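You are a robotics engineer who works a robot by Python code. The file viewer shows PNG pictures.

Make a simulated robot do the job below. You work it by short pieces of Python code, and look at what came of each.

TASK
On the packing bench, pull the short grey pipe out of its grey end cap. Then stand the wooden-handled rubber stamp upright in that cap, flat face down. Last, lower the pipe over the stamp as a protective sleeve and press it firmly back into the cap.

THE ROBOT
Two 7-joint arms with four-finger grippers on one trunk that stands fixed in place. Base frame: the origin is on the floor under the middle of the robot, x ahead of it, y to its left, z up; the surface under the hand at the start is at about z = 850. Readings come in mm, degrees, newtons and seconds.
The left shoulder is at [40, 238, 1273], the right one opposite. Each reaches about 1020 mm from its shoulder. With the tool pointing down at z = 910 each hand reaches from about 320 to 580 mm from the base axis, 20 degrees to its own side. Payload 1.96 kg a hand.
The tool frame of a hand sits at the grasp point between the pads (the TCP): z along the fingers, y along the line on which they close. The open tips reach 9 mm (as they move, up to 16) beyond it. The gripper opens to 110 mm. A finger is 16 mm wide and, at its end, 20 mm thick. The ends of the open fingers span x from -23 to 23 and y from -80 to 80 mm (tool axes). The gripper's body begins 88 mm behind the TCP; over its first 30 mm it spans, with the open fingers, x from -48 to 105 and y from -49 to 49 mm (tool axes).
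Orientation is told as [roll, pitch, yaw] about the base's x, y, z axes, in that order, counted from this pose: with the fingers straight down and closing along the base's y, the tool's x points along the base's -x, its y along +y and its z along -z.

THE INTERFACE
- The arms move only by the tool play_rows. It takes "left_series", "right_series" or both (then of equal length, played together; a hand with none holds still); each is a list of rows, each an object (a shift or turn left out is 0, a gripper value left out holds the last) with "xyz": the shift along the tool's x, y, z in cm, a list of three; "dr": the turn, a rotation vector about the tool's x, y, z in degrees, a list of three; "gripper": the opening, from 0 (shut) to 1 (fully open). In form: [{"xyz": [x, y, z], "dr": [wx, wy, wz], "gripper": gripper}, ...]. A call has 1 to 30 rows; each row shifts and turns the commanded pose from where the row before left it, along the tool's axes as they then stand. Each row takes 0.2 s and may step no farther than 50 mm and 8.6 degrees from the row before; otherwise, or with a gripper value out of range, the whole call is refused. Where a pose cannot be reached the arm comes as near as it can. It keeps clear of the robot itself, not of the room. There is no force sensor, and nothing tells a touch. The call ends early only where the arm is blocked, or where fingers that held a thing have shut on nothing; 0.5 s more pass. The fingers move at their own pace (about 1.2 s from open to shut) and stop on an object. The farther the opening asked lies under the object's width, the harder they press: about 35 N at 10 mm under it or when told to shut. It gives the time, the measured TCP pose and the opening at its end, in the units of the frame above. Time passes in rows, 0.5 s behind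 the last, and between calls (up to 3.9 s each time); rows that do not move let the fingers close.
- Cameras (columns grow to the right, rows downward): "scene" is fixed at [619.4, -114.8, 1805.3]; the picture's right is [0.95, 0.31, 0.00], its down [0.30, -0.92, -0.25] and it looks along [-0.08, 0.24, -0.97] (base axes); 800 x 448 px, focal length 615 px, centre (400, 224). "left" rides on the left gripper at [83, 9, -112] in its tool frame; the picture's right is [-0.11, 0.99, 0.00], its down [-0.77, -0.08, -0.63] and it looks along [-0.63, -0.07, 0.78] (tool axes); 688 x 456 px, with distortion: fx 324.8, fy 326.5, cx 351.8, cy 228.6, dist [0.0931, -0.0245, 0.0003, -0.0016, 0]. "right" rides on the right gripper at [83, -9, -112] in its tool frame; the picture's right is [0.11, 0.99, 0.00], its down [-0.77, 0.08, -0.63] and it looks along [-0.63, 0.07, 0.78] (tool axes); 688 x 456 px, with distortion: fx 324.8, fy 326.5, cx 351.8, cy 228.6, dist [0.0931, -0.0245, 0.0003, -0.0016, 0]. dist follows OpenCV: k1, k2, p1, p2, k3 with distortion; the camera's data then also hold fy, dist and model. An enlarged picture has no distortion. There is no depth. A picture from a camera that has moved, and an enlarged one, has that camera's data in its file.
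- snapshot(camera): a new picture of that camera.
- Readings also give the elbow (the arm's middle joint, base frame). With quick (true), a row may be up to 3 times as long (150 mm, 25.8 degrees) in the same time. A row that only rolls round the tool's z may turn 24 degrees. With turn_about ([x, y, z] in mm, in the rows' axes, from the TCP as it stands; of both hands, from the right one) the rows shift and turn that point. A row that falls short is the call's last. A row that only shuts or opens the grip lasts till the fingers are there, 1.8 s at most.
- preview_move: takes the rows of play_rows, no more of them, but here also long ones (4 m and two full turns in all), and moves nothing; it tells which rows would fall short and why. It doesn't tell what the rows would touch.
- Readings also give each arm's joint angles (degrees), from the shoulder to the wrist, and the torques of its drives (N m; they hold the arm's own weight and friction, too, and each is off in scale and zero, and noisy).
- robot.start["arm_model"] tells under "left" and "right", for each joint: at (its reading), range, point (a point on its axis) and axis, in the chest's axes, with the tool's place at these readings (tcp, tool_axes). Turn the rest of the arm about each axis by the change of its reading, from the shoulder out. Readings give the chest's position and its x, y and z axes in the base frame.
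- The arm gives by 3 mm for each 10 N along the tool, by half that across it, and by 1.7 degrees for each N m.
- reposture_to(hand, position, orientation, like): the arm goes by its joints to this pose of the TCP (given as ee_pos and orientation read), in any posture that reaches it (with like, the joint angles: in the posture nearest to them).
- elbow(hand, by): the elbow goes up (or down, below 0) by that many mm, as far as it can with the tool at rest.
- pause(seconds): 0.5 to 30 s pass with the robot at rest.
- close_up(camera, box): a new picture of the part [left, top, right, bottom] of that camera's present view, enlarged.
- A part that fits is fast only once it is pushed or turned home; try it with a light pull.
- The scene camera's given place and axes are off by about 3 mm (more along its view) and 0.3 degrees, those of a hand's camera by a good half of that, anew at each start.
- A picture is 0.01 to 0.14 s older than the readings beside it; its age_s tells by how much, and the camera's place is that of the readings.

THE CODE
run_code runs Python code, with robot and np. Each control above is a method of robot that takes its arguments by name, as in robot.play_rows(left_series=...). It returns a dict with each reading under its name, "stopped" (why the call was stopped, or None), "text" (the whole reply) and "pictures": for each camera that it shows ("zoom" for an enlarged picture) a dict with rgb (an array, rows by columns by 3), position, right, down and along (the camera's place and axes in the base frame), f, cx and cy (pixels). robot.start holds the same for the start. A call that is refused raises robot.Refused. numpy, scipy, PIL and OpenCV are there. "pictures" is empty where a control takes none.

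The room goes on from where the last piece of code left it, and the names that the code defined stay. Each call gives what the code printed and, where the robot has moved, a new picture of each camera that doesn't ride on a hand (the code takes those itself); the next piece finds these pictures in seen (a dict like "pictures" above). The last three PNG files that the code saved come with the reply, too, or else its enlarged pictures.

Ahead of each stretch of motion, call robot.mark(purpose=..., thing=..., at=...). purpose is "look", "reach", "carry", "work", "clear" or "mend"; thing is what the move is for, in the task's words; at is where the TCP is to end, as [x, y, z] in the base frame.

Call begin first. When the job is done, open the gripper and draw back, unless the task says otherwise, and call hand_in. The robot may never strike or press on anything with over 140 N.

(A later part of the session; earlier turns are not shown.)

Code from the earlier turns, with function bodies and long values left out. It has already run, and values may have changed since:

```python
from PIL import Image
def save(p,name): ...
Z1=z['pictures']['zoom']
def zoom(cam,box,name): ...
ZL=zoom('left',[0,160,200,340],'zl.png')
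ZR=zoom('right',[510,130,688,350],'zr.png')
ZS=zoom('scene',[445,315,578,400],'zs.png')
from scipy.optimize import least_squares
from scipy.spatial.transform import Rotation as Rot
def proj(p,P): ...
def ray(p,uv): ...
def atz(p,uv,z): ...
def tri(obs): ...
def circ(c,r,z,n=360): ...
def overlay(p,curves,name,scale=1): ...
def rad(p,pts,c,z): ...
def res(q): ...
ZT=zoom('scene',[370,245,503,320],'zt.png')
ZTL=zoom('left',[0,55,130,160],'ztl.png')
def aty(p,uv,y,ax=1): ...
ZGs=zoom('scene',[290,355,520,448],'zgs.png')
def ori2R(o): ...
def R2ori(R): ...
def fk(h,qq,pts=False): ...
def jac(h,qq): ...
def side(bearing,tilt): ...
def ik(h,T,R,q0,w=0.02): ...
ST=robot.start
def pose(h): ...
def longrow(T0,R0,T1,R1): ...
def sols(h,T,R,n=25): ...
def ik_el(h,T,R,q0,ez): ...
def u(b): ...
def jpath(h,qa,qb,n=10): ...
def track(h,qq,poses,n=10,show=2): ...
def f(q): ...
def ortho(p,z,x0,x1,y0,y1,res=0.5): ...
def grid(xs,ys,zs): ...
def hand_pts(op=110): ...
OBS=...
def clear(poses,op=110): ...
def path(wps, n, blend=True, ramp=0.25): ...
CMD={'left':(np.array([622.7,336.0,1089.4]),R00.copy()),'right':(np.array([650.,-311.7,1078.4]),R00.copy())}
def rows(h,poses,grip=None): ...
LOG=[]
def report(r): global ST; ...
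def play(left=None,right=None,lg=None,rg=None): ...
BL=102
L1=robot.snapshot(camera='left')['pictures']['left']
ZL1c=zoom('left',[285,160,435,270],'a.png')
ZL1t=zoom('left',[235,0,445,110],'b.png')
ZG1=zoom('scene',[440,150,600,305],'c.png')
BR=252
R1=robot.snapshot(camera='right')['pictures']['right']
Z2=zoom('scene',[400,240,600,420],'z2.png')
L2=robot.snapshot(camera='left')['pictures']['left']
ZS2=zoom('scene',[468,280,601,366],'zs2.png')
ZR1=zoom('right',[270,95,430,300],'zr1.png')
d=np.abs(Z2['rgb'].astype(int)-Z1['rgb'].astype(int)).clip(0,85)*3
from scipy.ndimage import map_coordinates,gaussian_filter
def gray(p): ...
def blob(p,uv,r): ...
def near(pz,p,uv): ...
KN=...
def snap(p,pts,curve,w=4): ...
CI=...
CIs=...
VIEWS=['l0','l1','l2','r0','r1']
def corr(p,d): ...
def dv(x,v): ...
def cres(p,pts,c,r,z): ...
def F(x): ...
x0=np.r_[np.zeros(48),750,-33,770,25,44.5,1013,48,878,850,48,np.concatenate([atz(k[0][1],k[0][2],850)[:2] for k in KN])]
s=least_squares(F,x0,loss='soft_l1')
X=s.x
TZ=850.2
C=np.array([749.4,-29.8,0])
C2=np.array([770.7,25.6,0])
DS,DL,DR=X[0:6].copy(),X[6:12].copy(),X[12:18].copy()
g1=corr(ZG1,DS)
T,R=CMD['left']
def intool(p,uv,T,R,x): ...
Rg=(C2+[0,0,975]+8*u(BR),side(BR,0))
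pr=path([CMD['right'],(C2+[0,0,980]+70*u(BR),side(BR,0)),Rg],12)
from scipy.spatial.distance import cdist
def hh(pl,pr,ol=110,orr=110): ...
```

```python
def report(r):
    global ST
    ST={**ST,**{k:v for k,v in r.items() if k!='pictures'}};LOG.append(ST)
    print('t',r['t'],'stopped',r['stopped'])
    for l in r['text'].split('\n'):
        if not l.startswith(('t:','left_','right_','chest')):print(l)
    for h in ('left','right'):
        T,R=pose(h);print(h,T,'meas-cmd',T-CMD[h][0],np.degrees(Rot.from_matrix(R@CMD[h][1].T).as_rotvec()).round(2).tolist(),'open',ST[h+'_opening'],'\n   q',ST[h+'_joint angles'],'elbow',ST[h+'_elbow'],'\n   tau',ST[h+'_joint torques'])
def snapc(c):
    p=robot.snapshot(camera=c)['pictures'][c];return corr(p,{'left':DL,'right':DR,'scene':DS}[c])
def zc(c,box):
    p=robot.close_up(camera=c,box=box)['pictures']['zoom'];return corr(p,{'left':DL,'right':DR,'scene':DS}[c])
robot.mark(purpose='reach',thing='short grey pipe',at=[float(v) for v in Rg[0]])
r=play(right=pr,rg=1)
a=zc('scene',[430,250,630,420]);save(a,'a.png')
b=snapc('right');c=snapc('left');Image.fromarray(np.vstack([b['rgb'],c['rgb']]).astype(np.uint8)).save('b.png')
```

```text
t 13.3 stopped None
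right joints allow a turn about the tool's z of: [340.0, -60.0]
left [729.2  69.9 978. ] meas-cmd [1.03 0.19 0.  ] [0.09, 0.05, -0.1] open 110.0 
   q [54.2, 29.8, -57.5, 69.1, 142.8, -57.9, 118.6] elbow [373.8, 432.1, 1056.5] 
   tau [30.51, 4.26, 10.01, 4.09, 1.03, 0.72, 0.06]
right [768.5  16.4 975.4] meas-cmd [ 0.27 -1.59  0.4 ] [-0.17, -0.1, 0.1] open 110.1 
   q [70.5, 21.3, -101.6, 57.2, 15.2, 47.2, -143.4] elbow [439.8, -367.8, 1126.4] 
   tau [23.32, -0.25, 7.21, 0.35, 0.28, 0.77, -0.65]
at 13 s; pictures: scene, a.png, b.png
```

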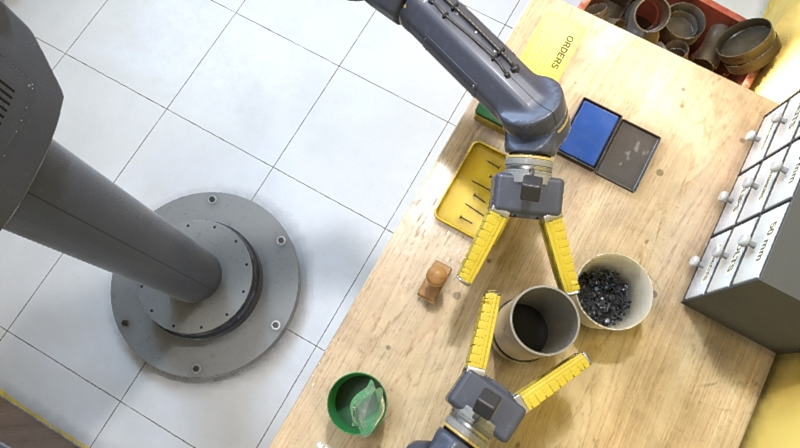

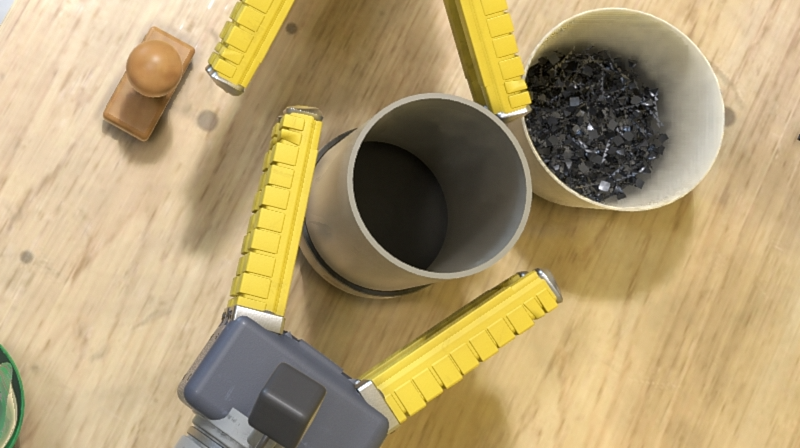

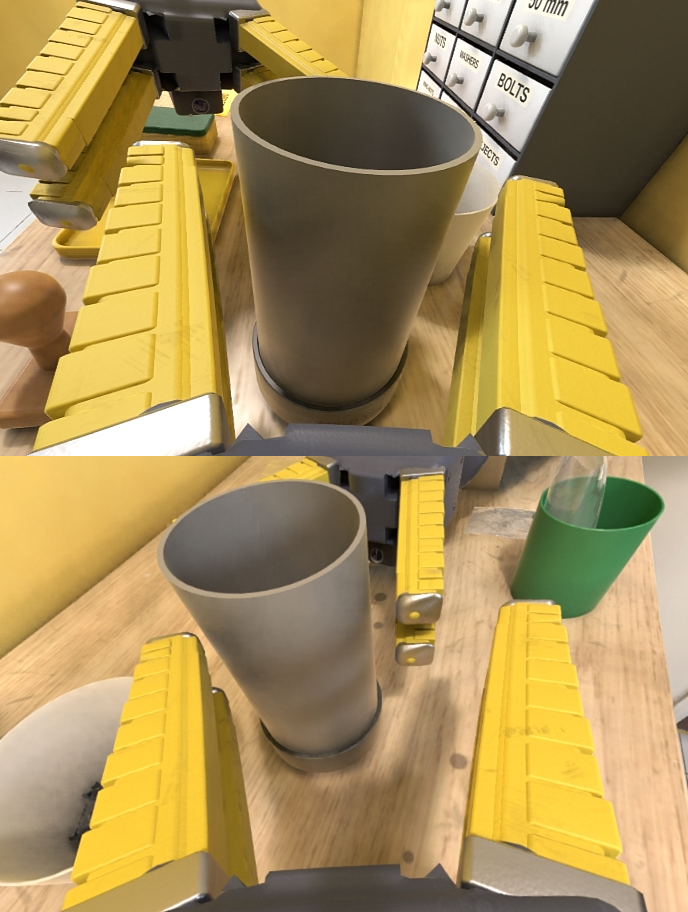

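```python
def edges(p,curve,w,sig=1.0):
    uv=proj(p,curve);g=np.asarray(p['rgb']).astype(float);g=np.stack([gaussian_filter(g[:,:,i],sig) for i in range(3)],2);out=[]
    H,Wd=g.shape[:2]
    for i in range(len(uv)-1):
        q=uv[i]
        if not(w+2<q[0]<Wd-w-2 and w+2<q[1]<H-w-2):continue
        t=uv[i+1]-q;t/=np.linalg.norm(t);n=np.array([-t[1],t[0]]);s=np.arange(-w,w+.01,.2)
        P=[q+s[:,None]*n+k*t for k in (-2,-1,0,1,2)]
        v=np.stack([sum(map_coordinates(g[:,:,c],[A[:,1],A[:,0]],order=1,mode='nearest') for A in P) for c in range(3)],1)
        gr=gaussian_filter(np.linalg.norm(np.gradient(v,axis=0),axis=1),2);j=np.argmax(gr)
        if 2<j<len(s)-3 and gr[j]>2: out.append(q+s[j]*n)
    return out
def gradmag(p,sig):
    g=np.asarray(p['rgb']).astype(float)
    return np.stack([gaussian_filter(g[:,:,i],sig,order=(0,1)) for i in range(3)],0),np.stack([gaussian_filter(g[:,:,i],sig,order=(1,0)) for i in range(3)],0)
def score(p,G,curves):
    tot=0
    for cv in curves:
        uv=proj(p,cv);t=np.gradient(uv,axis=0);t/=np.linalg.norm(t,axis=1)[:,None]
        v=sum((map_coordinates(G[0][c],uv[:,::-1].T,order=1)*-t[:,1]+map_coordinates(G[1][c],uv[:,::-1].T,order=1)*t[:,0])**2 for c in range(3))
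        tot+=np.sqrt(np.sqrt(v)).mean()
    return tot
from scipy.optimize import minimize
def fitring(ps,c0,rs=(44.55,42.1),span=4,freez=False,sig=1.2):
    Gs=[gradmag(p,sig) for p in ps]
    f=lambda c:-sum(score(p,G,[circ(c,r,c[2] if len(c)>2 else c0[2],180) for r in rs]) for p,G in zip(ps,Gs))
    cand=[np.array([c0[0]+i,c0[1]+j]) for i in np.arange(-span,span+.1,.5) for j in np.arange(-span,span+.1,.5)]
    b=min(cand,key=f)
    if freez:b=np.r_[b,c0[2]]
    s=minimize(f,b,method='Nelder-Mead',options={'initial_simplex':np.vstack([b,b+0.5*np.eye(len(b))]),'xatol':.02,'fatol':1e-4})
    return (s.x if freez else np.r_[s.x,c0[2]]),round(-s.fun,2)
for ri in (41.8,42.0,42.2,42.4): print(ri,fitring([ZS2],C2+[0,0,1015.4],rs=(44.55,ri),span=5) if 0 else fitring([corr(ZS2,DS)],C2+[0,0,1015.4],rs=(44.55,ri),span=1))
print('before',[fitring([p],C2+[0,0,1015.4]) for p in (a,b,c)])
r=play(right=[CMD['right']],rg=0.66)
a=zc('scene',[430,250,630,420]);b=snapc('right');c=snapc('left')
print('after',[fitring([p],C2+[0,0,1015.4]) for p in (a,b,c)])
save(a,'a.png');Image.fromarray(np.vstack([b['rgb'],c['rgb']]).astype(np.uint8)).save('b.png')
RH0=b
```

```text
41.8 (array([ 770.72,   25.57, 1015.4 ]), np.float64(11.87))
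42.0 (array([ 770.74,   25.57, 1015.4 ]), np.float64(12.24))
42.2 (array([ 770.77,   25.57, 1015.4 ]), np.float64(11.29))
42.4 (array([ 770.82,   25.57, 1015.4 ]), np.float64(9.43))
before [(array([ 770.63,   25.66, 1015.4 ]), np.float64(12.53)), (array([ 770.95,   24.92, 1015.4 ]), np.float64(13.21)), (array([ 771.01,   24.65, 1015.4 ]), np.float64(10.51))]
t 14.2 stopped None
right joints allow a turn about the tool's z of: [340.0, -60.0]
left [729.2  69.9 977.9] meas-cmd [ 1.03  0.19 -0.1 ] [0.09, 0.05, 0.0] open 110.0 
   q [54.2, 29.8, -57.5, 69.1, 142.8, -57.9, 118.6] elbow [373.8, 432.1, 1056.5] 
   tau [31.45, 4.46, 9.91, 5.23, 1.1, 0.81, 0.2]
right [768.4  16.4 975.5] meas-cmd [ 0.17 -1.59  0.5 ] [0.0, -0.0, 0.0] open 85.0 
   q [70.5, 21.3, -101.6, 57.3, 15.2, 47.2, -143.4] elbow [440.0, -365.9, 1123.6] 
   tau [23.2, -0.4, 7.05, -0.38, 0.15, 0.87, -0.72]
after [(array([ 771.66,   25.65, 1015.4 ]), np.float64(13.09)), (array([ 771.78,   24.9 , 1015.4 ]), np.float64(13.46)), (array([ 772.  ,   24.64, 1015.4 ]), np.float64(9.53))]
at 14 s; pictures: scene, a.png, b.png
```

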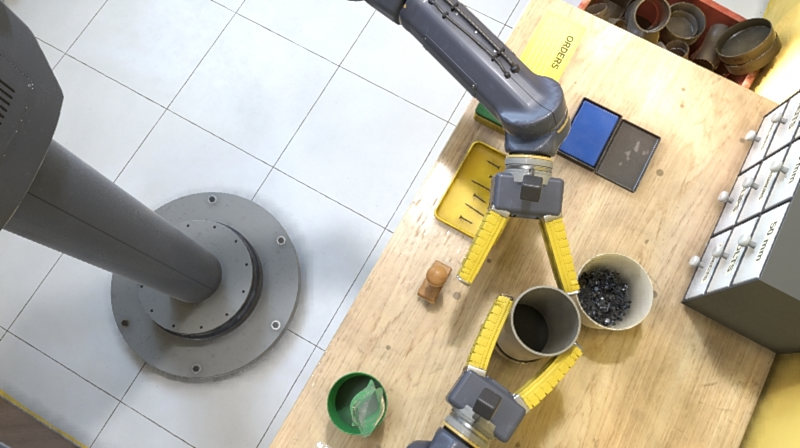

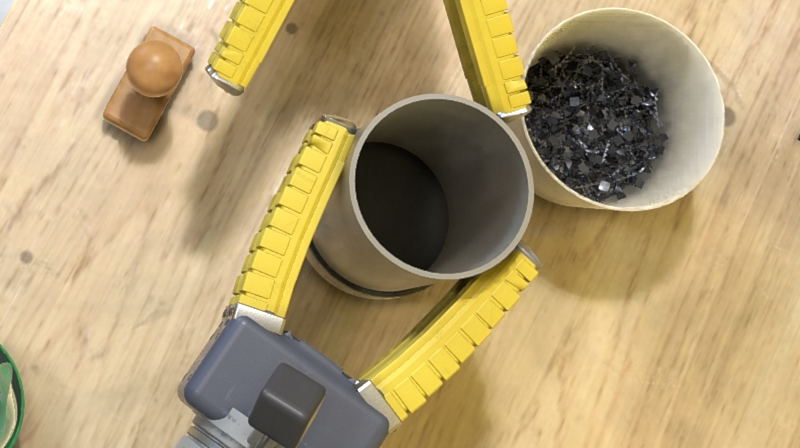

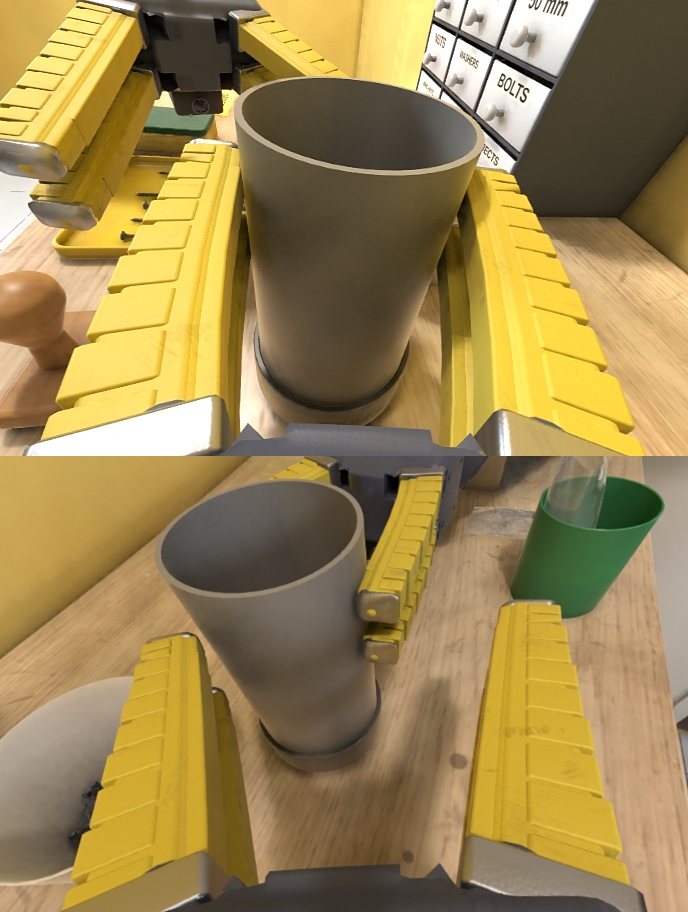

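```python
T0,RR=CMD['right'];dT=C-np.array([771.66,25.65,0]);Rh=(T0+dT,RR)
pr=path([(T0,RR),(T0+[0,0,8],RR),(T0+dT+[0,0,8],RR),Rh],8,ramp=0.4)
robot.mark(purpose='mend',thing='short grey pipe in its end cap',at=[float(v) for v in Rh[0]])
r=play(right=pr)
a=zc('scene',[440,305,590,410]);b=snapc('right');c=snapc('left')
print([fitring([p],C+[0,0,1015.4]) for p in (a,b,c)])
cz=zc('left',[285,160,435,270]);overlay(cz,[circ(C,48,878.6,90),circ(C,47,850.2,90)],'a.png')
OBS['pipe']=(C[0],C[1],44.5,1015.4);OBS['cap']=(C[0],C[1],48,878.6)
Lg=(C+[0,0,TZ+33]+7*u(BL),side(BL,13))
pl=path([CMD['left'],(C+[0,0,TZ+50]+40*u(BL),side(BL,13.5)),Lg],11,ramp=0.35)
print(clear(pl),hh(pl,[CMD['right']]*11,110,88))
print(robot.preview_move(left_series=rows('left',pl))['text'])
```

```text
t 16.0 stopped None
right joints allow a turn about the tool's z of: [340.0, -60.0]
left [729.2  69.9 977.9] meas-cmd [ 1.03  0.19 -0.1 ] [0.09, 0.07, -0.09] open 110.0 
   q [54.2, 29.8, -57.5, 69.1, 142.8, -57.9, 118.6] elbow [373.8, 432.1, 1056.5] 
   tau [29.98, 3.89, 11.03, 4.27, 1.11, 0.78, 0.15]
right [746.4 -38.  975.9] meas-cmd [ 0.43 -0.54  0.9 ] [-0.0, -0.0, 0.1] open 85.0 
   q [70.4, 28.8, -101.8, 64.6, 14.7, 47.8, -145.0] elbow [417.3, -423.7, 1134.8] 
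   tau [20.82, 0.23, 7.32, 0.8, 0.08, 0.77, -0.66]
[(array([ 749.09,  -30.53, 1015.4 ]), np.float64(11.51)), (array([ 748.91,  -31.09, 1015.4 ]), np.float64(10.95)), (array([ 749.37,  -31.56, 1015.4 ]), np.float64(5.48))]
{('fing', 'pipe'): 6.0, ('fing', 'white'): 12.7, ('fing', 'stamp'): 17.5, ('fing', 'stampb'): 23.2, ('fing', 'cap'): 5.1, ('fing', 'table'): 8.6, ('body', 'pipe'): 24.6, ('body', 'stampb'): 24.9, ('body', 'tray'): 4.4, ('body', 'table'): 6.0, ('wrist', 'tray'): 9.5, ('wrist', 'tray2'): 15.1, ('wrist', 'table'): 26.6} 12.098197201661204
every row is in reach
at 16 s; pictures: scene, a.png
```

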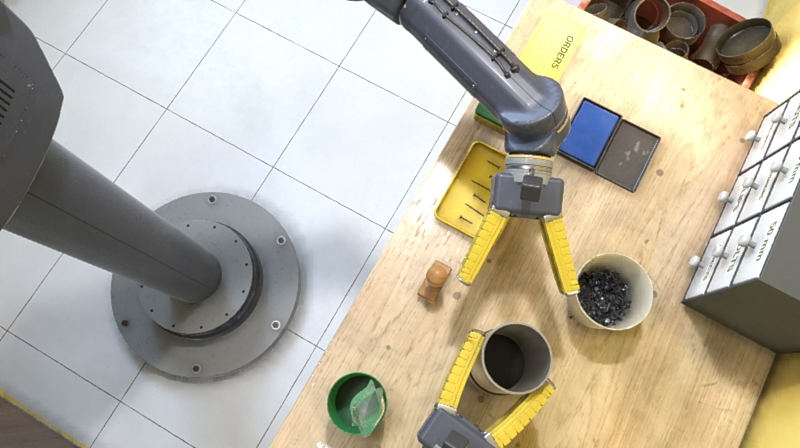

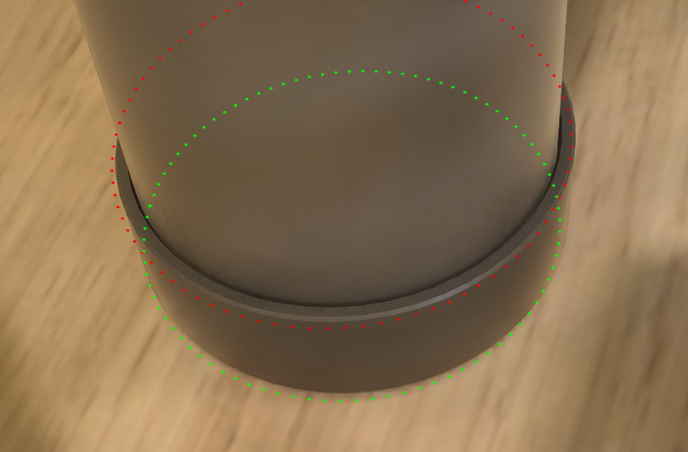

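```python
C=np.array([749.0,-30.8,0])
OBS['pipe']=(C[0],C[1],44.5,1015.4);OBS['cap']=(C[0],C[1],48,878.6)
Lg=(C+[0,0,TZ+33]+6*u(BL),side(BL,13.5))
pl=path([CMD['left'],(C+[0,0,TZ+55]+58*u(BL),side(BL,14)),Lg],11,ramp=0.35)
print(clear(pl),hh(pl,[CMD['right']]*11,110,88))
robot.mark(purpose='reach',thing='grey end cap',at=[float(v) for v in Lg[0]])
r=play(left=pl,lg=1)
a=zc('scene',[420,265,610,420]);b=snapc('right');c=snapc('left')
print([fitring([p],C+[0,0,1015.4]) for p in (a,b)])
save(a,'a.png');save(b,'b.png');overlay(c,[circ(C,48,878.6,90),circ(C,47,850.2,90)],'c.png',2)
```

```text
{('fing', 'pipe'): 5.6, ('fing', 'white'): 12.3, ('fing', 'stamp'): 16.1, ('fing', 'stampb'): 22.8, ('fing', 'cap'): 4.8, ('fing', 'table'): 8.5, ('body', 'pipe'): 22.6, ('body', 'stampb'): 24.8, ('body', 'tray'): 5.9, ('body', 'table'): 6.9, ('wrist', 'tray'): 10.9, ('wrist', 'tray2'): 17.3, ('wrist', 'table'): 28.2} 15.041075489569769
t 18.7 stopped None
left joints allow a turn about the tool's z of: [290.0, -70.0]
left [749.4 -24.1 883.4] meas-cmd [1.65 0.83 0.2 ] [-0.29, -0.08, -0.2] open 110.0 
   q [50.8, 13.6, -53.9, 48.1, 142.8, -60.3, 104.9] elbow [390.8, 318.4, 1014.5] 
   tau [32.45, -0.84, 7.62, 6.05, 1.03, 0.58, 0.04]
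right [746.1 -37.8 975.8] meas-cmd [ 0.13 -0.34  0.8 ] [-0.02, -0.1, 0.1] open 85.0 
   q [70.4, 28.8, -101.7, 64.6, 14.7, 47.7, -145.1] elbow [418.4, -421.9, 1131.1] 
   tau [20.57, 0.33, 6.37, 0.65, -0.03, 0.57, -0.57]
[(array([ 748.54,  -30.17, 1015.4 ]), np.float64(12.57)), (array([ 748.62,  -31.  , 1015.4 ]), np.float64(11.31))]
at 19 s; pictures: scene, a.png, b.png, c.png
```

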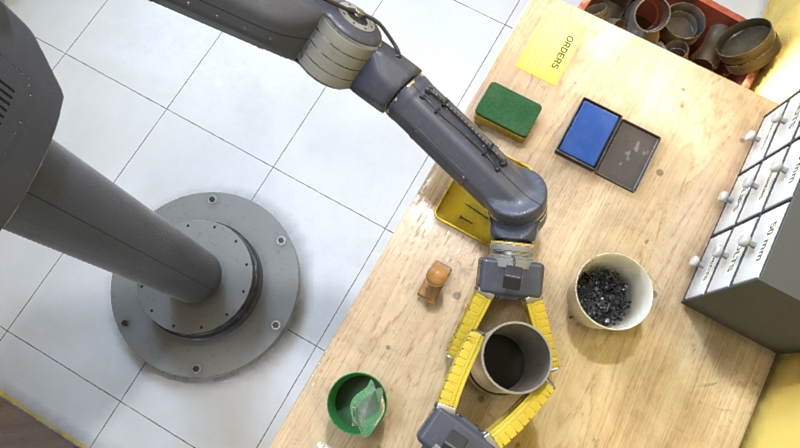

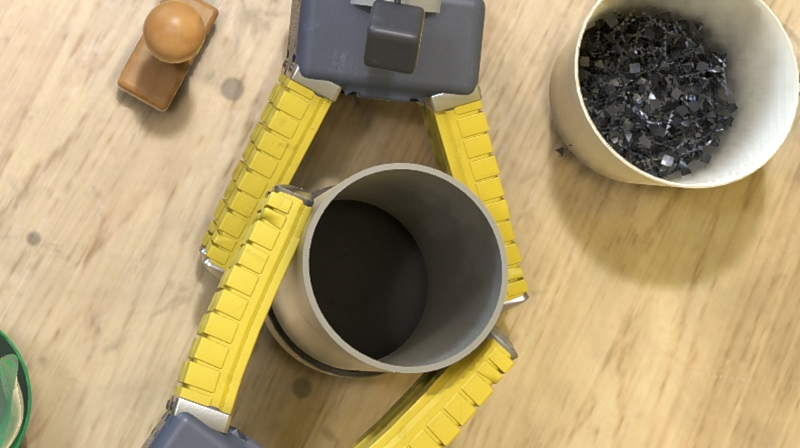

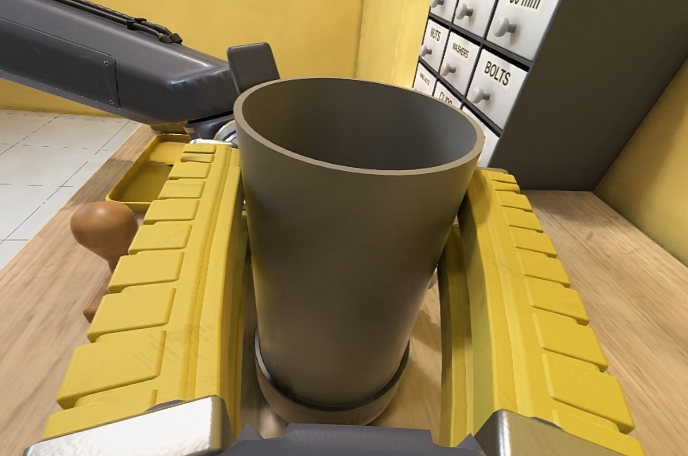

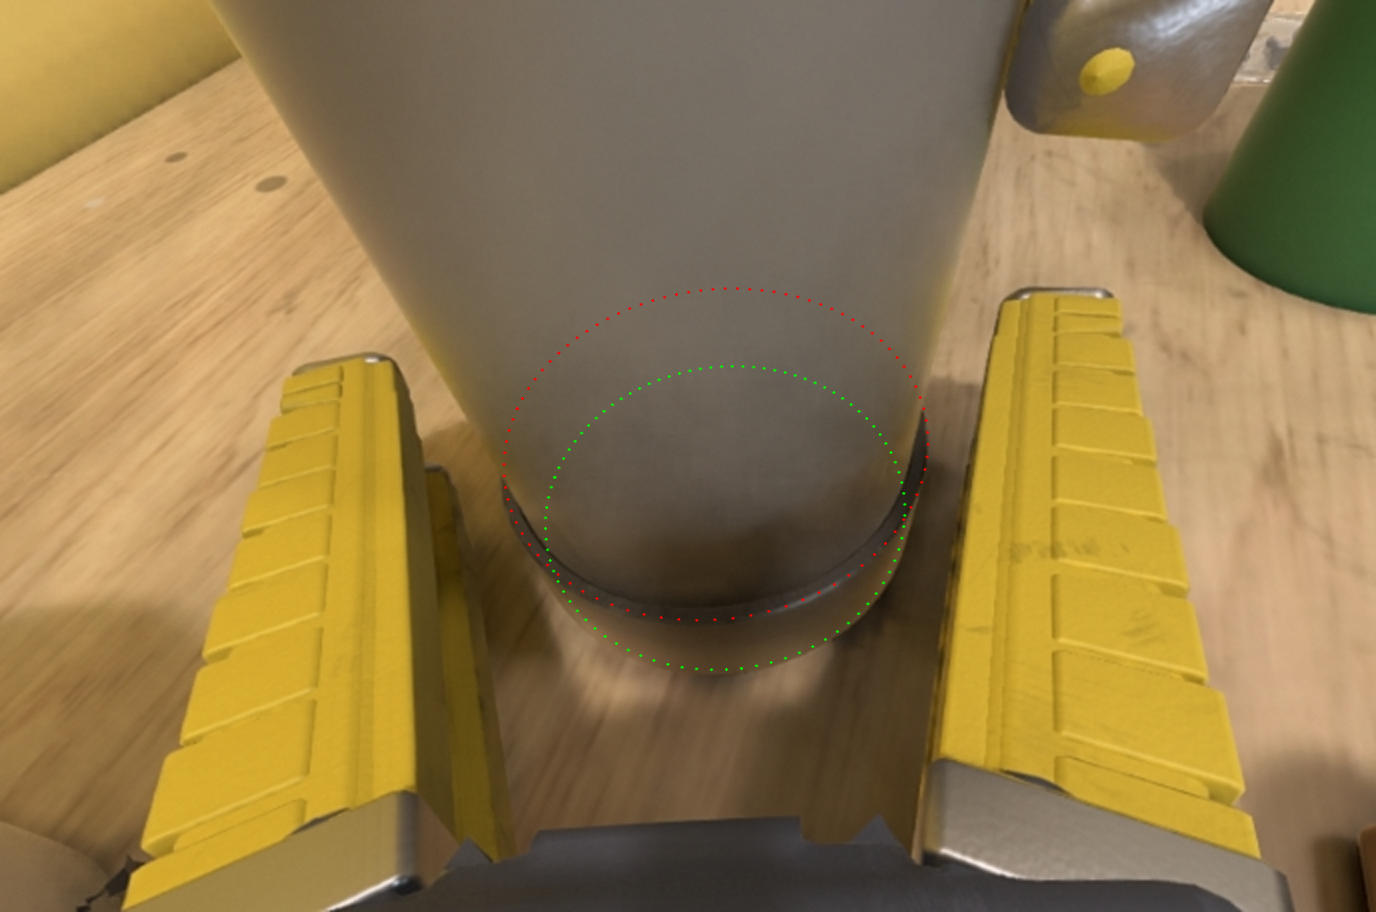

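```python
T,R=CMD['left']
r=play(left=[(T+[-1.1,-0.2,0],R),(T+[-1.1,-0.2,0],R)],lg=[0.72,0.72])
a=zc('scene',[420,265,610,420]);b=snapc('right');c=snapc('left')
print([fitring([p],C+[0,0,1015.4]) for p in (a,b)])
save(a,'a.png');LC0=zc('left',[170,130,550,380]);save(LC0,'c.png')
```

```text
t 19.5 stopped None
left joints allow a turn about the tool's z of: [290.0, -70.0]
left [746.9 -25.2 881.3] meas-cmd [ 0.25 -0.07 -1.9 ] [-0.29, -0.08, -0.2] open 93.2 
   q [50.7, 13.6, -53.9, 48.3, 142.7, -60.1, 104.9] elbow [390.1, 314.7, 1010.3] 
   tau [32.75, 0.56, 7.5, 6.34, 1.18, 0.84, 0.08]
right [746.  -37.5 975.8] meas-cmd [ 0.03 -0.04  0.8 ] [-0.03, -0.2, 0.1] open 85.0 
   q [70.4, 28.8, -101.7, 64.6, 14.7, 47.8, -145.1] elbow [418.4, -421.9, 1131.1] 
   tau [20.68, 0.19, 6.2, 0.36, 0.0, 0.51, -0.57]
[(array([ 748.45,  -29.97, 1015.4 ]), np.float64(12.3)), (array([ 748.56,  -31.05, 1015.4 ]), np.float64(11.69))]
at 20 s; pictures: scene, a.png, c.png
```

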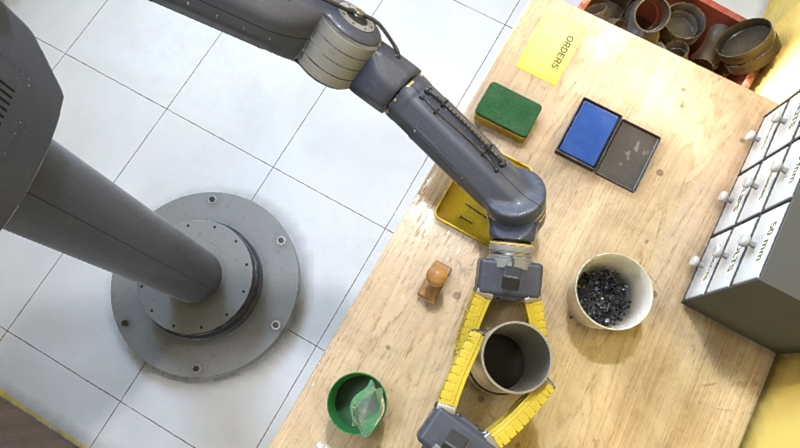

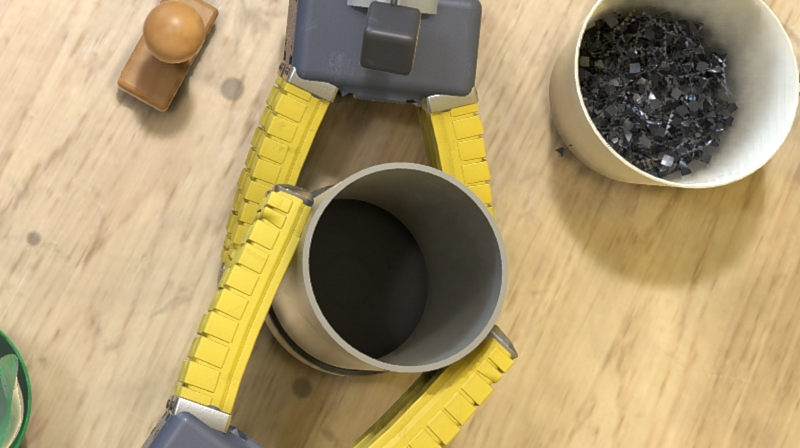

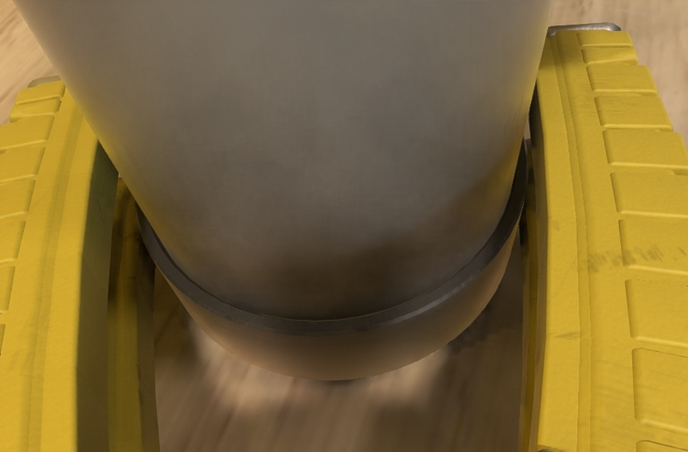

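```python
T0,RR=CMD['right'];Rseat=(T0.copy(),RR.copy())
robot.mark(purpose='work',thing='short grey pipe',at=[float(v) for v in T0+[0,0,45]])
r=play(right=path([(T0,RR),(T0+[0,0,18],RR)],7,ramp=0.3))
a=zc('scene',[420,265,610,420]);b=snapc('right');c=snapc('left')
print([fitring([p],C+[0,0,1015.4+z]) for p in (a,b) for z in (10,17)])
save(b,'b.png');cz=zc('left',[170,130,550,380]);save(cz,'c.png')
```

```text
t 21.2 stopped None
right joints allow a turn about the tool's z of: [340.0, -70.0]
left [747.2 -24.9 881.3] meas-cmd [ 0.55  0.23 -1.9 ] [-0.29, -0.08, -0.2] open 93.2 
   q [50.7, 13.6, -53.9, 48.3, 142.7, -60.1, 104.9] elbow [390.1, 314.7, 1010.3] 
   tau [32.07, -1.2, 7.8, 6.53, 1.05, 0.65, 0.12]
right [745.3 -36.7 993. ] meas-cmd [-0.67  0.76 -0.  ] [-0.09, -0.04, 0.1] open 85.0 
   q [71.8, 29.8, -101.5, 66.9, 14.9, 45.8, -143.4] elbow [418.8, -432.3, 1140.7] 
   tau [22.63, 0.41, 8.24, 1.06, 0.27, 1.01, -0.68]
[(array([ 750.44,  -28.56, 1025.4 ]), np.float64(11.17)), (array([ 749.29,  -29.26, 1032.4 ]), np.float64(12.24)), (array([ 747.45,  -33.32, 1025.4 ]), np.float64(2.63)), (array([ 751.05,  -28.2 , 1032.4 ]), np.float64(11.57))]
at 21 s; pictures: scene, b.png, c.png
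```

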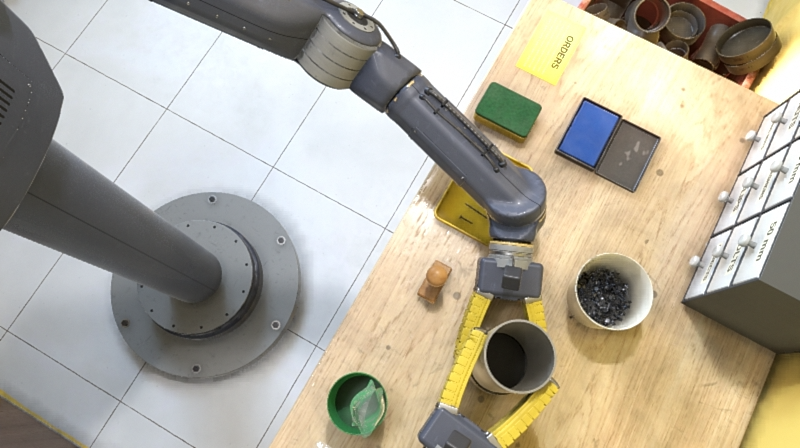

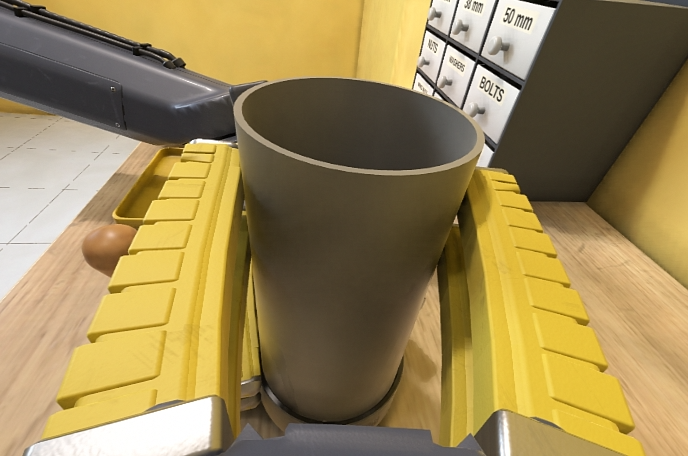

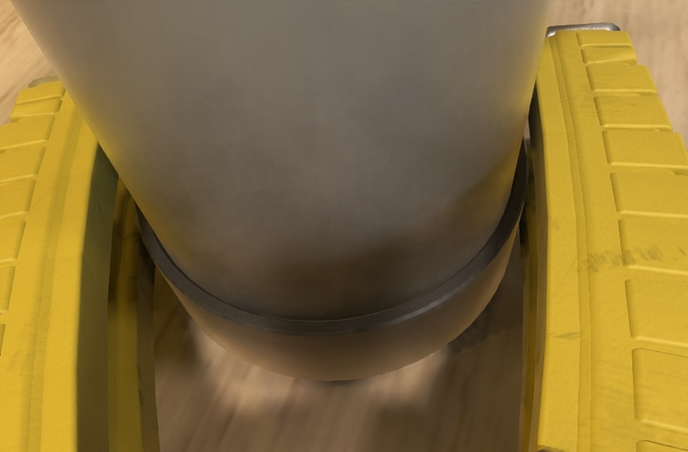

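```python
T1,RR=CMD['right'];T0=Rseat[0]
Rpark=(T0+[0,-105,98],RR)
pr=path([(T1,RR),(T0+[0,0,45],RR),(T0+[0,0,98],RR),Rpark],14,ramp=0.35)
print(np.array([p[0] for p in pr]).round())
pv=robot.preview_move(right_series=rows('right',pr))['text'];print(pv);assert 'every row' in pv
robot.mark(purpose='work',thing='short grey pipe',at=[float(v) for v in Rpark[0]])
r=play(right=pr)
SA=zc('scene',[432,320,565,400]);b=snapc('right');c=snapc('left')
save(SA,'a.png');Image.fromarray(np.vstack([b['rgb'],c['rgb']]).astype(np.uint8)).save('b.png');LC1=zc('left',[210,125,510,350]);save(LC1,'c.png')
```

```text
[[ 746.  -37.  995.]
 [ 746.  -37. 1001.]
 [ 746.  -37. 1010.]
 [ 746.  -37. 1023.]
 [ 746.  -37. 1040.]
 [ 746.  -43. 1057.]
 [ 746.  -59. 1065.]
 [ 746.  -77. 1069.]
 [ 746.  -95. 1071.]
 [ 746. -112. 1072.]
 [ 746. -126. 1073.]
 [ 746. -135. 1073.]
 [ 746. -141. 1073.]
 [ 746. -142. 1073.]]
every row is in reach
t 24.3 stopped None
right joints allow a turn about the tool's z of: [330.0, -70.0]
left [747.2 -25.  881.3] meas-cmd [ 0.55  0.13 -1.9 ] [-0.29, -0.08, -0.2] open 93.2 
   q [50.7, 13.6, -53.9, 48.3, 142.7, -60.1, 104.9] elbow [390.1, 314.7, 1010.3] 
   tau [31.41, -0.27, 8.53, 6.05, 1.21, 0.5, 0.03]
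right [ 747.9 -142.4 1073.2] meas-cmd [1.93 0.06 0.2 ] [-0.1, -0.01, -0.1] open 85.0 
   q [80.8, 40.5, -105.8, 71.9, 11.2, 52.2, -137.2] elbow [391.8, -501.3, 1207.6] 
   tau [22.26, -0.22, 8.97, -1.52, 0.45, 1.01, -0.68]
at 24 s; pictures: scene, a.png, b.png, c.png
```

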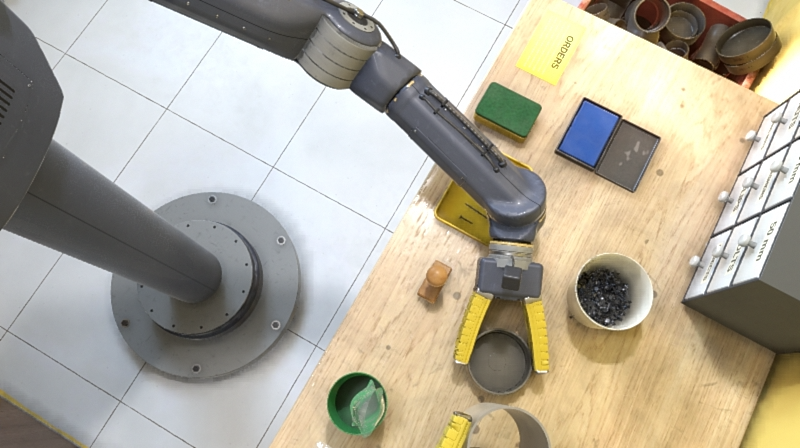

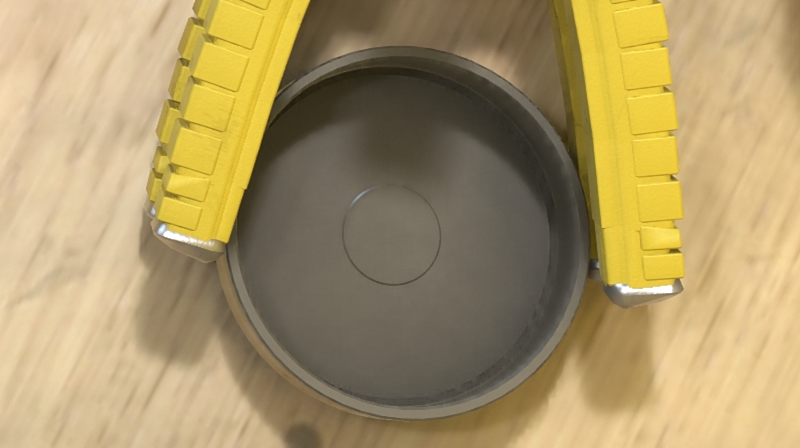

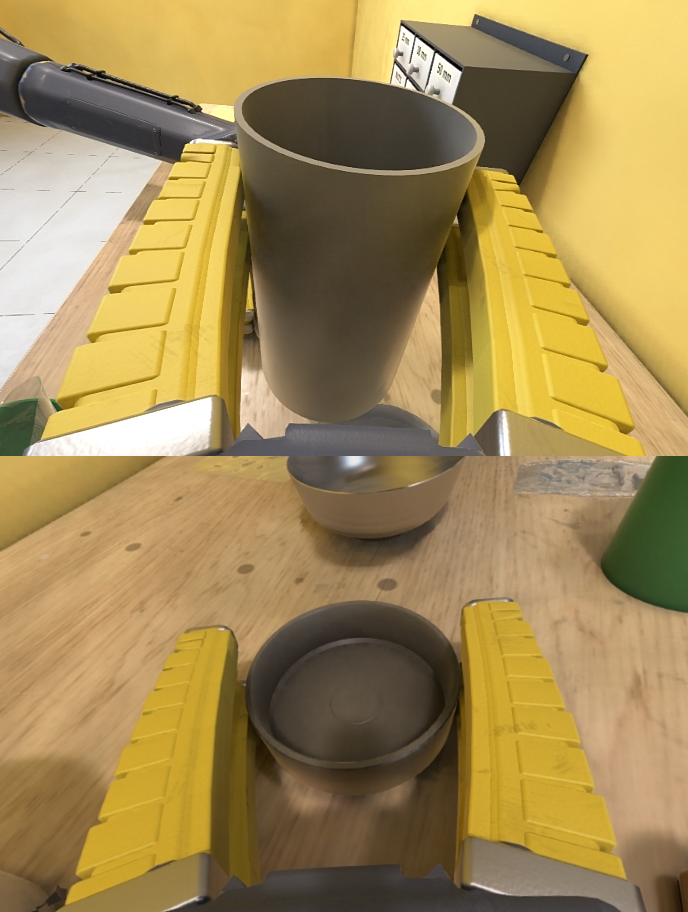

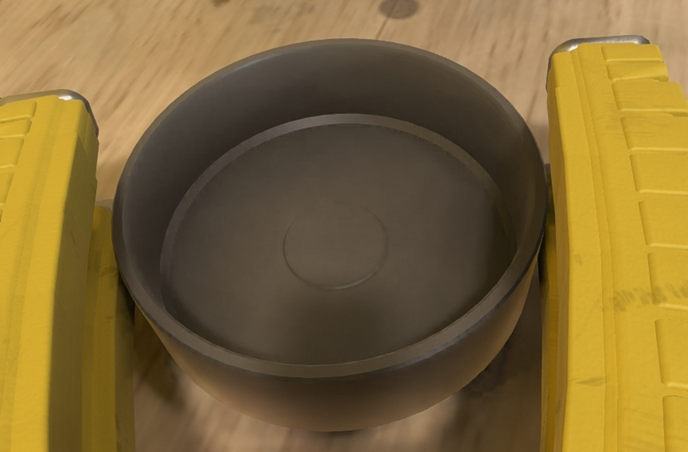

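```python
print('floor centre',tri([(SA,(391.5,234.5)),(LC1,(335.5,244.5))]))
for rs in [(48,45.3),(48,45),(47.6,45.3),(48,45.6)]:
    print(rs,[fitring([p],C+[0,0,878.6],rs=rs,span=2) for p in (SA,LC1)])
print(fitring([SA,LC1],C+[0,0,878.6],rs=(48,45.3),span=2,freez=True))
print('floor ring',[ (rr,fitring([SA,LC1],C+[0,0,853.5],rs=(rr,),span=2,freez=True)) for rr in (13.2,13.5,13.8)])
zt=corr(ZT,DS);ztl=corr(ZTL,dv(X,'l0'))
KB=tri([(zt,(401,185)),(ztl,(153,273))]);print('knob',KB)
print(tri([(zt,(400,93)),(ztl,(402,153))]),tri([(zt,(288,290)),(ztl,(127,127))]))
cs=np.array([atz(zt,q,868) for q in [(397,86),(497,140),(382,352),(282,292)]]);print(cs,cs.mean(0))
S=np.r_[KB[0][:2],0];KZ=KB[0][2]
OBS['stamp']=(S[0],S[1],16.5,KZ+17);OBS['stampb']=(S[0],S[1],35,870);OBS.pop('pipe')
for b_,a_ in [(102,25),(102,35),(95,30),(110,30)]:
    RS=side(b_,a_);print(b_,a_)
    _=track('left',np.array(ST['left_joint angles']),[(S+[0,0,KZ+60],RS),(S+[0,0,KZ],RS),(C+[0,0,KZ+45],RS),(C+[0,0,KZ+3],RS)],6,6)
```

```text
floor centre (array([749.17, -29.45, 849.42]), [array([-1.4, -0.3]), array([-1.5, -0.2])])
(48, 45.3) [(array([748.89, -29.61, 878.6 ]), np.float64(6.7)), (array([748.67, -28.47, 878.6 ]), np.float64(6.65))]
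(48, 45) [(array([749.21, -29.26, 878.6 ]), np.float64(6.63)), (array([748.62, -28.33, 878.6 ]), np.float64(6.3))]
(47.6, 45.3) [(array([749.18, -29.43, 878.6 ]), np.float64(7.18)), (array([748.58, -28.4 , 878.6 ]), np.float64(5.37))]
(48, 45.6) [(array([748.81, -29.6 , 878.6 ]), np.float64(6.38)), (array([748.74, -28.55, 878.6 ]), np.float64(6.8))]
(array([748.99, -29.21, 878.12]), np.float64(11.86))
floor ring [(13.2, (array([749.37, -28.94, 850.98]), np.float64(3.93))), (13.5, (array([749.41, -29.39, 849.46]), np.float64(4.29))), (13.8, (array([749.03, -29.42, 851.44]), np.float64(3.61)))]
knob (array([623.7 ,  57.18, 910.22]), [array([-0.,  0.]), array([-0.1,  0.2])])
(array([616.7 ,  88.46, 866.27]), [array([-0.1,  0. ]), array([0. , 0.2])]) (array([604.74,  30.64, 865.82]), [array([1.4, 0.2]), array([-1.5, -1.5])])
[[615.47  89.64 868.  ]
 [644.22  83.96 868.  ]
 [631.96  22.45 868.  ]
 [603.13  29.29 868.  ]] [623.7   56.33 868.  ]
102 25
   [ 56.34  41.21 -70.42  96.04 121.34 -41.19 138.58] 0.0 [[340.0, 506.0, 1088.0], [433.0, 440.0, 1071.0], [581.0, 259.0, 1066.0]]

   [ 50.46  38.73 -68.58  90.67 123.08 -41.4  130.2 ] 0.0 [[329.0, 491.0, 1052.0], [423.0, 431.0, 1026.0], [581.0, 259.0, 1007.0]]

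   [ 61.11  20.09 -67.11  63.41 129.83 -51.96 128.4 ] 0.0 [[419.0, 361.0, 1080.0], [523.0, 316.0, 1060.0], [706.0, 171.0, 1052.0]]

   [ 58.    17.95 -65.45  58.49 130.93 -52.93 122.7 ] 0.0 [[412.0, 346.0, 1058.0], [516.0, 306.0, 1030.0], [706.0, 171.0, 1010.0]]

102 35
   [ 64.63  40.97 -78.29  97.75 112.69 -44.84 153.42] 0.0 [[364.0, 504.0, 1128.0], [452.0, 432.0, 1112.0], [585.0, 240.0, 1101.0]]

   [ 58.97  39.14 -77.65  93.17 112.55 -42.74 146.1 ] 0.0 [[355.0, 492.0, 1093.0], [445.0, 425.0, 1067.0], [585.0, 240.0, 1041.0]]

   [ 66.9   20.02 -74.22  64.72 123.12 -53.93 140.37] 0.0 [[436.0, 359.0, 1115.0], [538.0, 309.0, 1097.0], [710.0, 152.0, 1086.0]]

   [ 63.56  18.31 -73.08  60.59 123.42 -53.48 135.09] 0.0 [[430.0, 347.0, 1091.0], [532.0, 301.0, 1067.0], [710.0, 152.0, 1044.0]]

95 30
   [ 59.62  39.18 -71.09  92.04 126.6  -52.61 137.98] 0.0 [[359.0, 493.0, 1100.0], [453.0, 430.0, 1086.0], [606.0, 254.0, 1084.0]]

   [ 54.33  37.02 -70.16  87.02 126.76 -52.02 130.8 ] 0.0 [[349.0, 480.0, 1066.0], [445.0, 422.0, 1043.0], [606.0, 254.0, 1024.0]]

   [ 64.66  17.27 -68.49  56.56 134.29 -63.6  127.57] 0.0 [[435.0, 340.0, 1101.0], [542.0, 301.0, 1080.0], [732.0, 166.0, 1069.0]]

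   [ 61.86  15.15 -67.36  51.46 134.76 -64.11 122.28] 0.0 [[430.0, 324.0, 1080.0], [536.0, 291.0, 1052.0], [732.0, 166.0, 1027.0]]

110 30
   [ 62.48  43.09 -79.3  102.3   99.34 -32.81 162.63] 0.0 [[349.0, 516.0, 1120.0], [433.0, 440.0, 1101.0], [556.0, 243.0, 1084.0]]

   [ 56.64  41.14 -78.59  97.35 101.24 -30.22 153.29] 0.0 [[340.0, 505.0, 1085.0], [425.0, 433.0, 1056.0], [556.0, 243.0, 1024.0]]

   [ 64.22  22.86 -74.33  71.65 113.96 -41.04 146.23] 0.0 [[422.0, 380.0, 1100.0], [520.0, 323.0, 1081.0], [681.0, 155.0, 1069.0]]

   [ 60.46  21.1  -72.58  67.53 115.22 -40.85 140.02] 0.0 [[414.0, 368.0, 1074.0], [513.0, 315.0, 1049.0], [681.0, 155.0, 1027.0]]
at 24 s; pictures: none, as the robot has not moved
```

```python
RS=side(102,27)
T,R=CMD['left']
Sg=(S+[0,0,KZ+0.5]+3*RS[:,2]+[-0.6,0,0],RS)
pl=path([(T,R),(T+[0,0,45]+8*u(102),side(102,15)),(np.array([715,15,985.]),side(102,22)),(Sg[0]+[0,0,80]+35*u(102),RS),(Sg[0]+[0,0,35]+22*u(102),RS),Sg],18,ramp=0.3)
print(np.array([p[0] for p in pl]).round())
gr=[1]*5+list(np.linspace(1,0.62,8))+[0.62]*5
res_={}
for p,g in zip(pl,gr):
    for k,v in clear([p],g*110).items(): res_[k]=min(res_.get(k,99),v)
print(res_,hh(pl,[CMD['right']]*18))
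pv=robot.preview_move(left_series=rows('left',pl))['text'];print(pv);assert 'every row' in pv and min(res_.values())>3
robot.mark(purpose='clear',thing='grey end cap',at=[float(v) for v in T])
r=play(left=[(T,R)],lg=1)
robot.mark(purpose='reach',thing='wooden-handled rubber stamp',at=[float(v) for v in Sg[0]])
r=play(left=pl,lg=gr)
SB=zc('scene',[432,320,565,400]);a=zc('scene',[360,215,520,320]);c=snapc('left')
print('cap',fitring([SB],C+[0,0,878.6],rs=(48,45.3),span=3))
save(a,'a.png');save(c,'c.png')
```

```text
[[747. -25. 885.]
 [746. -23. 892.]
 [745. -21. 903.]
 [743. -17. 918.]
 [738. -11. 936.]
 [730.  -2. 956.]
 [718.  10. 971.]
 [702.  24. 980.]
 [683.  39. 985.]
 [664.  53. 987.]
 [644.  67. 987.]
 [625.  80. 981.]
 [618.  80. 960.]
 [620.  72. 941.]
 [621.  65. 927.]
 [623.  59. 917.]
 [623.  56. 911.]
 [624.  55. 909.]]
{('fing', 'stampb'): 12.8, ('fing', 'cap'): 4.3, ('fing', 'table'): 10.8, ('body', 'stampb'): 23.1, ('body', 'tray'): 8.3, ('body', 'table'): 9.2, ('wrist', 'tray'): 13.0, ('wrist', 'tray2'): 19.5, ('fing', 'stamp'): 15.4} 107.95877983706022
every row is in reach
t 25.1 stopped None
left joints allow a turn about the tool's z of: [290.0, -70.0]
left [747.2 -25.  881.3] meas-cmd [ 0.55  0.13 -1.9 ] [0.29, 0.06, -0.2] open 110.1 
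   q [50.9, 13.7, -54.3, 48.6, 142.3, -59.8, 105.4] elbow [391.9, 317.3, 1009.5] 
   tau [32.54, 0.55, 7.56, 5.43, 1.1, 0.58, 0.21]
right [ 748.  -142.2 1073.3] meas-cmd [2.03 0.26 0.3 ] [-0.1, -0.02, -0.0] open 85.0 
   q [80.8, 40.5, -105.8, 71.9, 11.2, 52.1, -137.2] elbow [391.8, -501.3, 1207.6] 
   tau [22.2, -0.01, 9.04, -1.13, 0.51, 0.94, -0.69]
t 29.0 stopped None
left joints allow a turn about the tool's z of: [320.0, -70.0]
left [625.7  54.3 908.7] meas-cmd [ 2.05 -0.26 -0.66] [-0.28, -0.11, -0.11] open 69.2 
   q [51.8, 38.5, -70.0, 91.0, 120.6, -41.6, 133.3] elbow [332.3, 489.1, 1054.9] 
   tau [26.68, 4.61, 11.17, 4.36, 0.45, 1.12, 0.21]
right [ 748.  -142.2 1073.3] meas-cmd [2.03 0.26 0.3 ] [-0.19, -0.05, 0.0] open 85.0 
   q [80.8, 40.5, -105.8, 71.9, 11.2, 52.1, -137.2] elbow [391.8, -501.3, 1207.6] 
   tau [21.86, 0.15, 8.97, -1.13, 0.5, 0.94, -0.66]
cap (array([749.18, -29.48, 878.6 ]), np.float64(9.37))
at 29 s; pictures: scene, a.png, c.png
```

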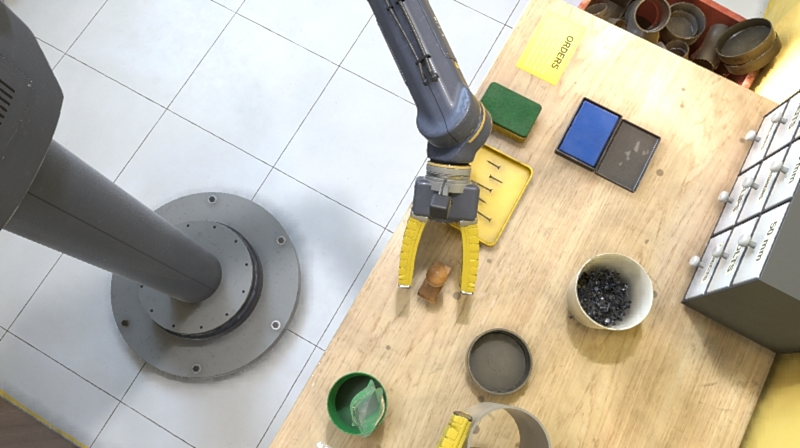

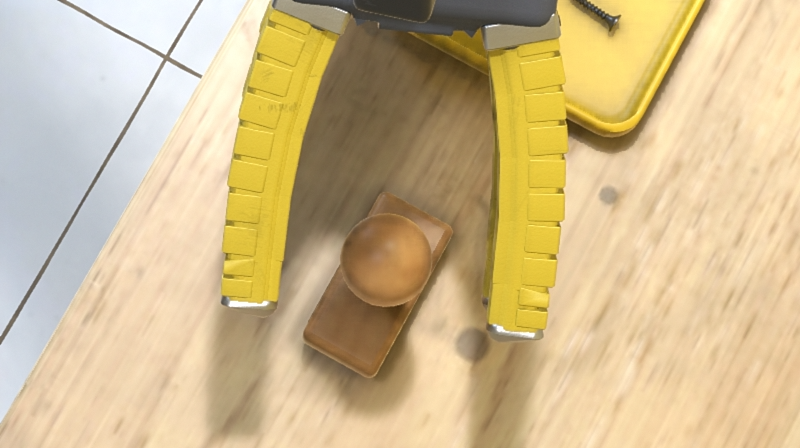

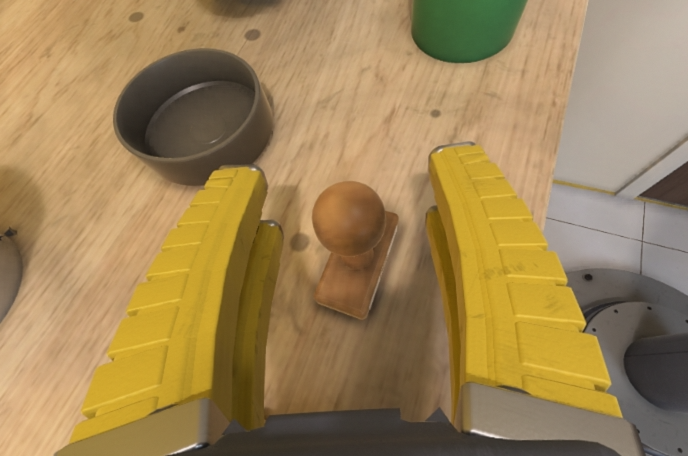

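```python
print(tri([(a,(386.5,259.5)),(c,(348.7,218))]))
zcap=zc('left',[100,35,290,195])
print('cap by left',fitring([zcap],C+[0,0,878.6],rs=(48,45.3),span=3))
T,R=CMD['left'];T=T+[-0.8,0,0.6]
r=play(left=[(T,R)]*5,lg=[0.5,0.4,0.3,0.19,0.19])
a=zc('scene',[360,215,520,320]);c=snapc('left');cz=zc('left',[230,140,470,330])
save(a,'a.png');save(cz,'b.png');save(zcap,'c.png')
```

```text
(array([624.09,  57.54, 910.11]), [array([0.6, 0.1]), array([ 0.4, -0.1])])
cap by left (array([750.87, -29.32, 878.6 ]), np.float64(6.9))
t 30.9 stopped None
left joints allow a turn about the tool's z of: [320.0, -70.0]
left [624.6  53.7 909.6] meas-cmd [ 1.75 -0.86 -0.36] [-0.29, -0.06, -0.1] open 21.5 
   q [52.0, 38.6, -70.1, 91.3, 120.3, -41.4, 133.7] elbow [332.0, 488.8, 1054.4] 
   tau [25.91, 4.45, 11.57, 3.83, 0.62, 0.97, 0.0]
right [ 748.  -142.2 1073.3] meas-cmd [2.03 0.26 0.3 ] [-0.2, -0.04, 0.0] open 85.0 
   q [80.8, 40.5, -105.8, 71.9, 11.2, 52.1, -137.2] elbow [391.8, -501.3, 1207.6] 
   tau [22.11, 0.21, 9.06, -1.25, 0.52, 0.94, -0.69]
at 31 s; pictures: scene, a.png, b.png, c.png
```

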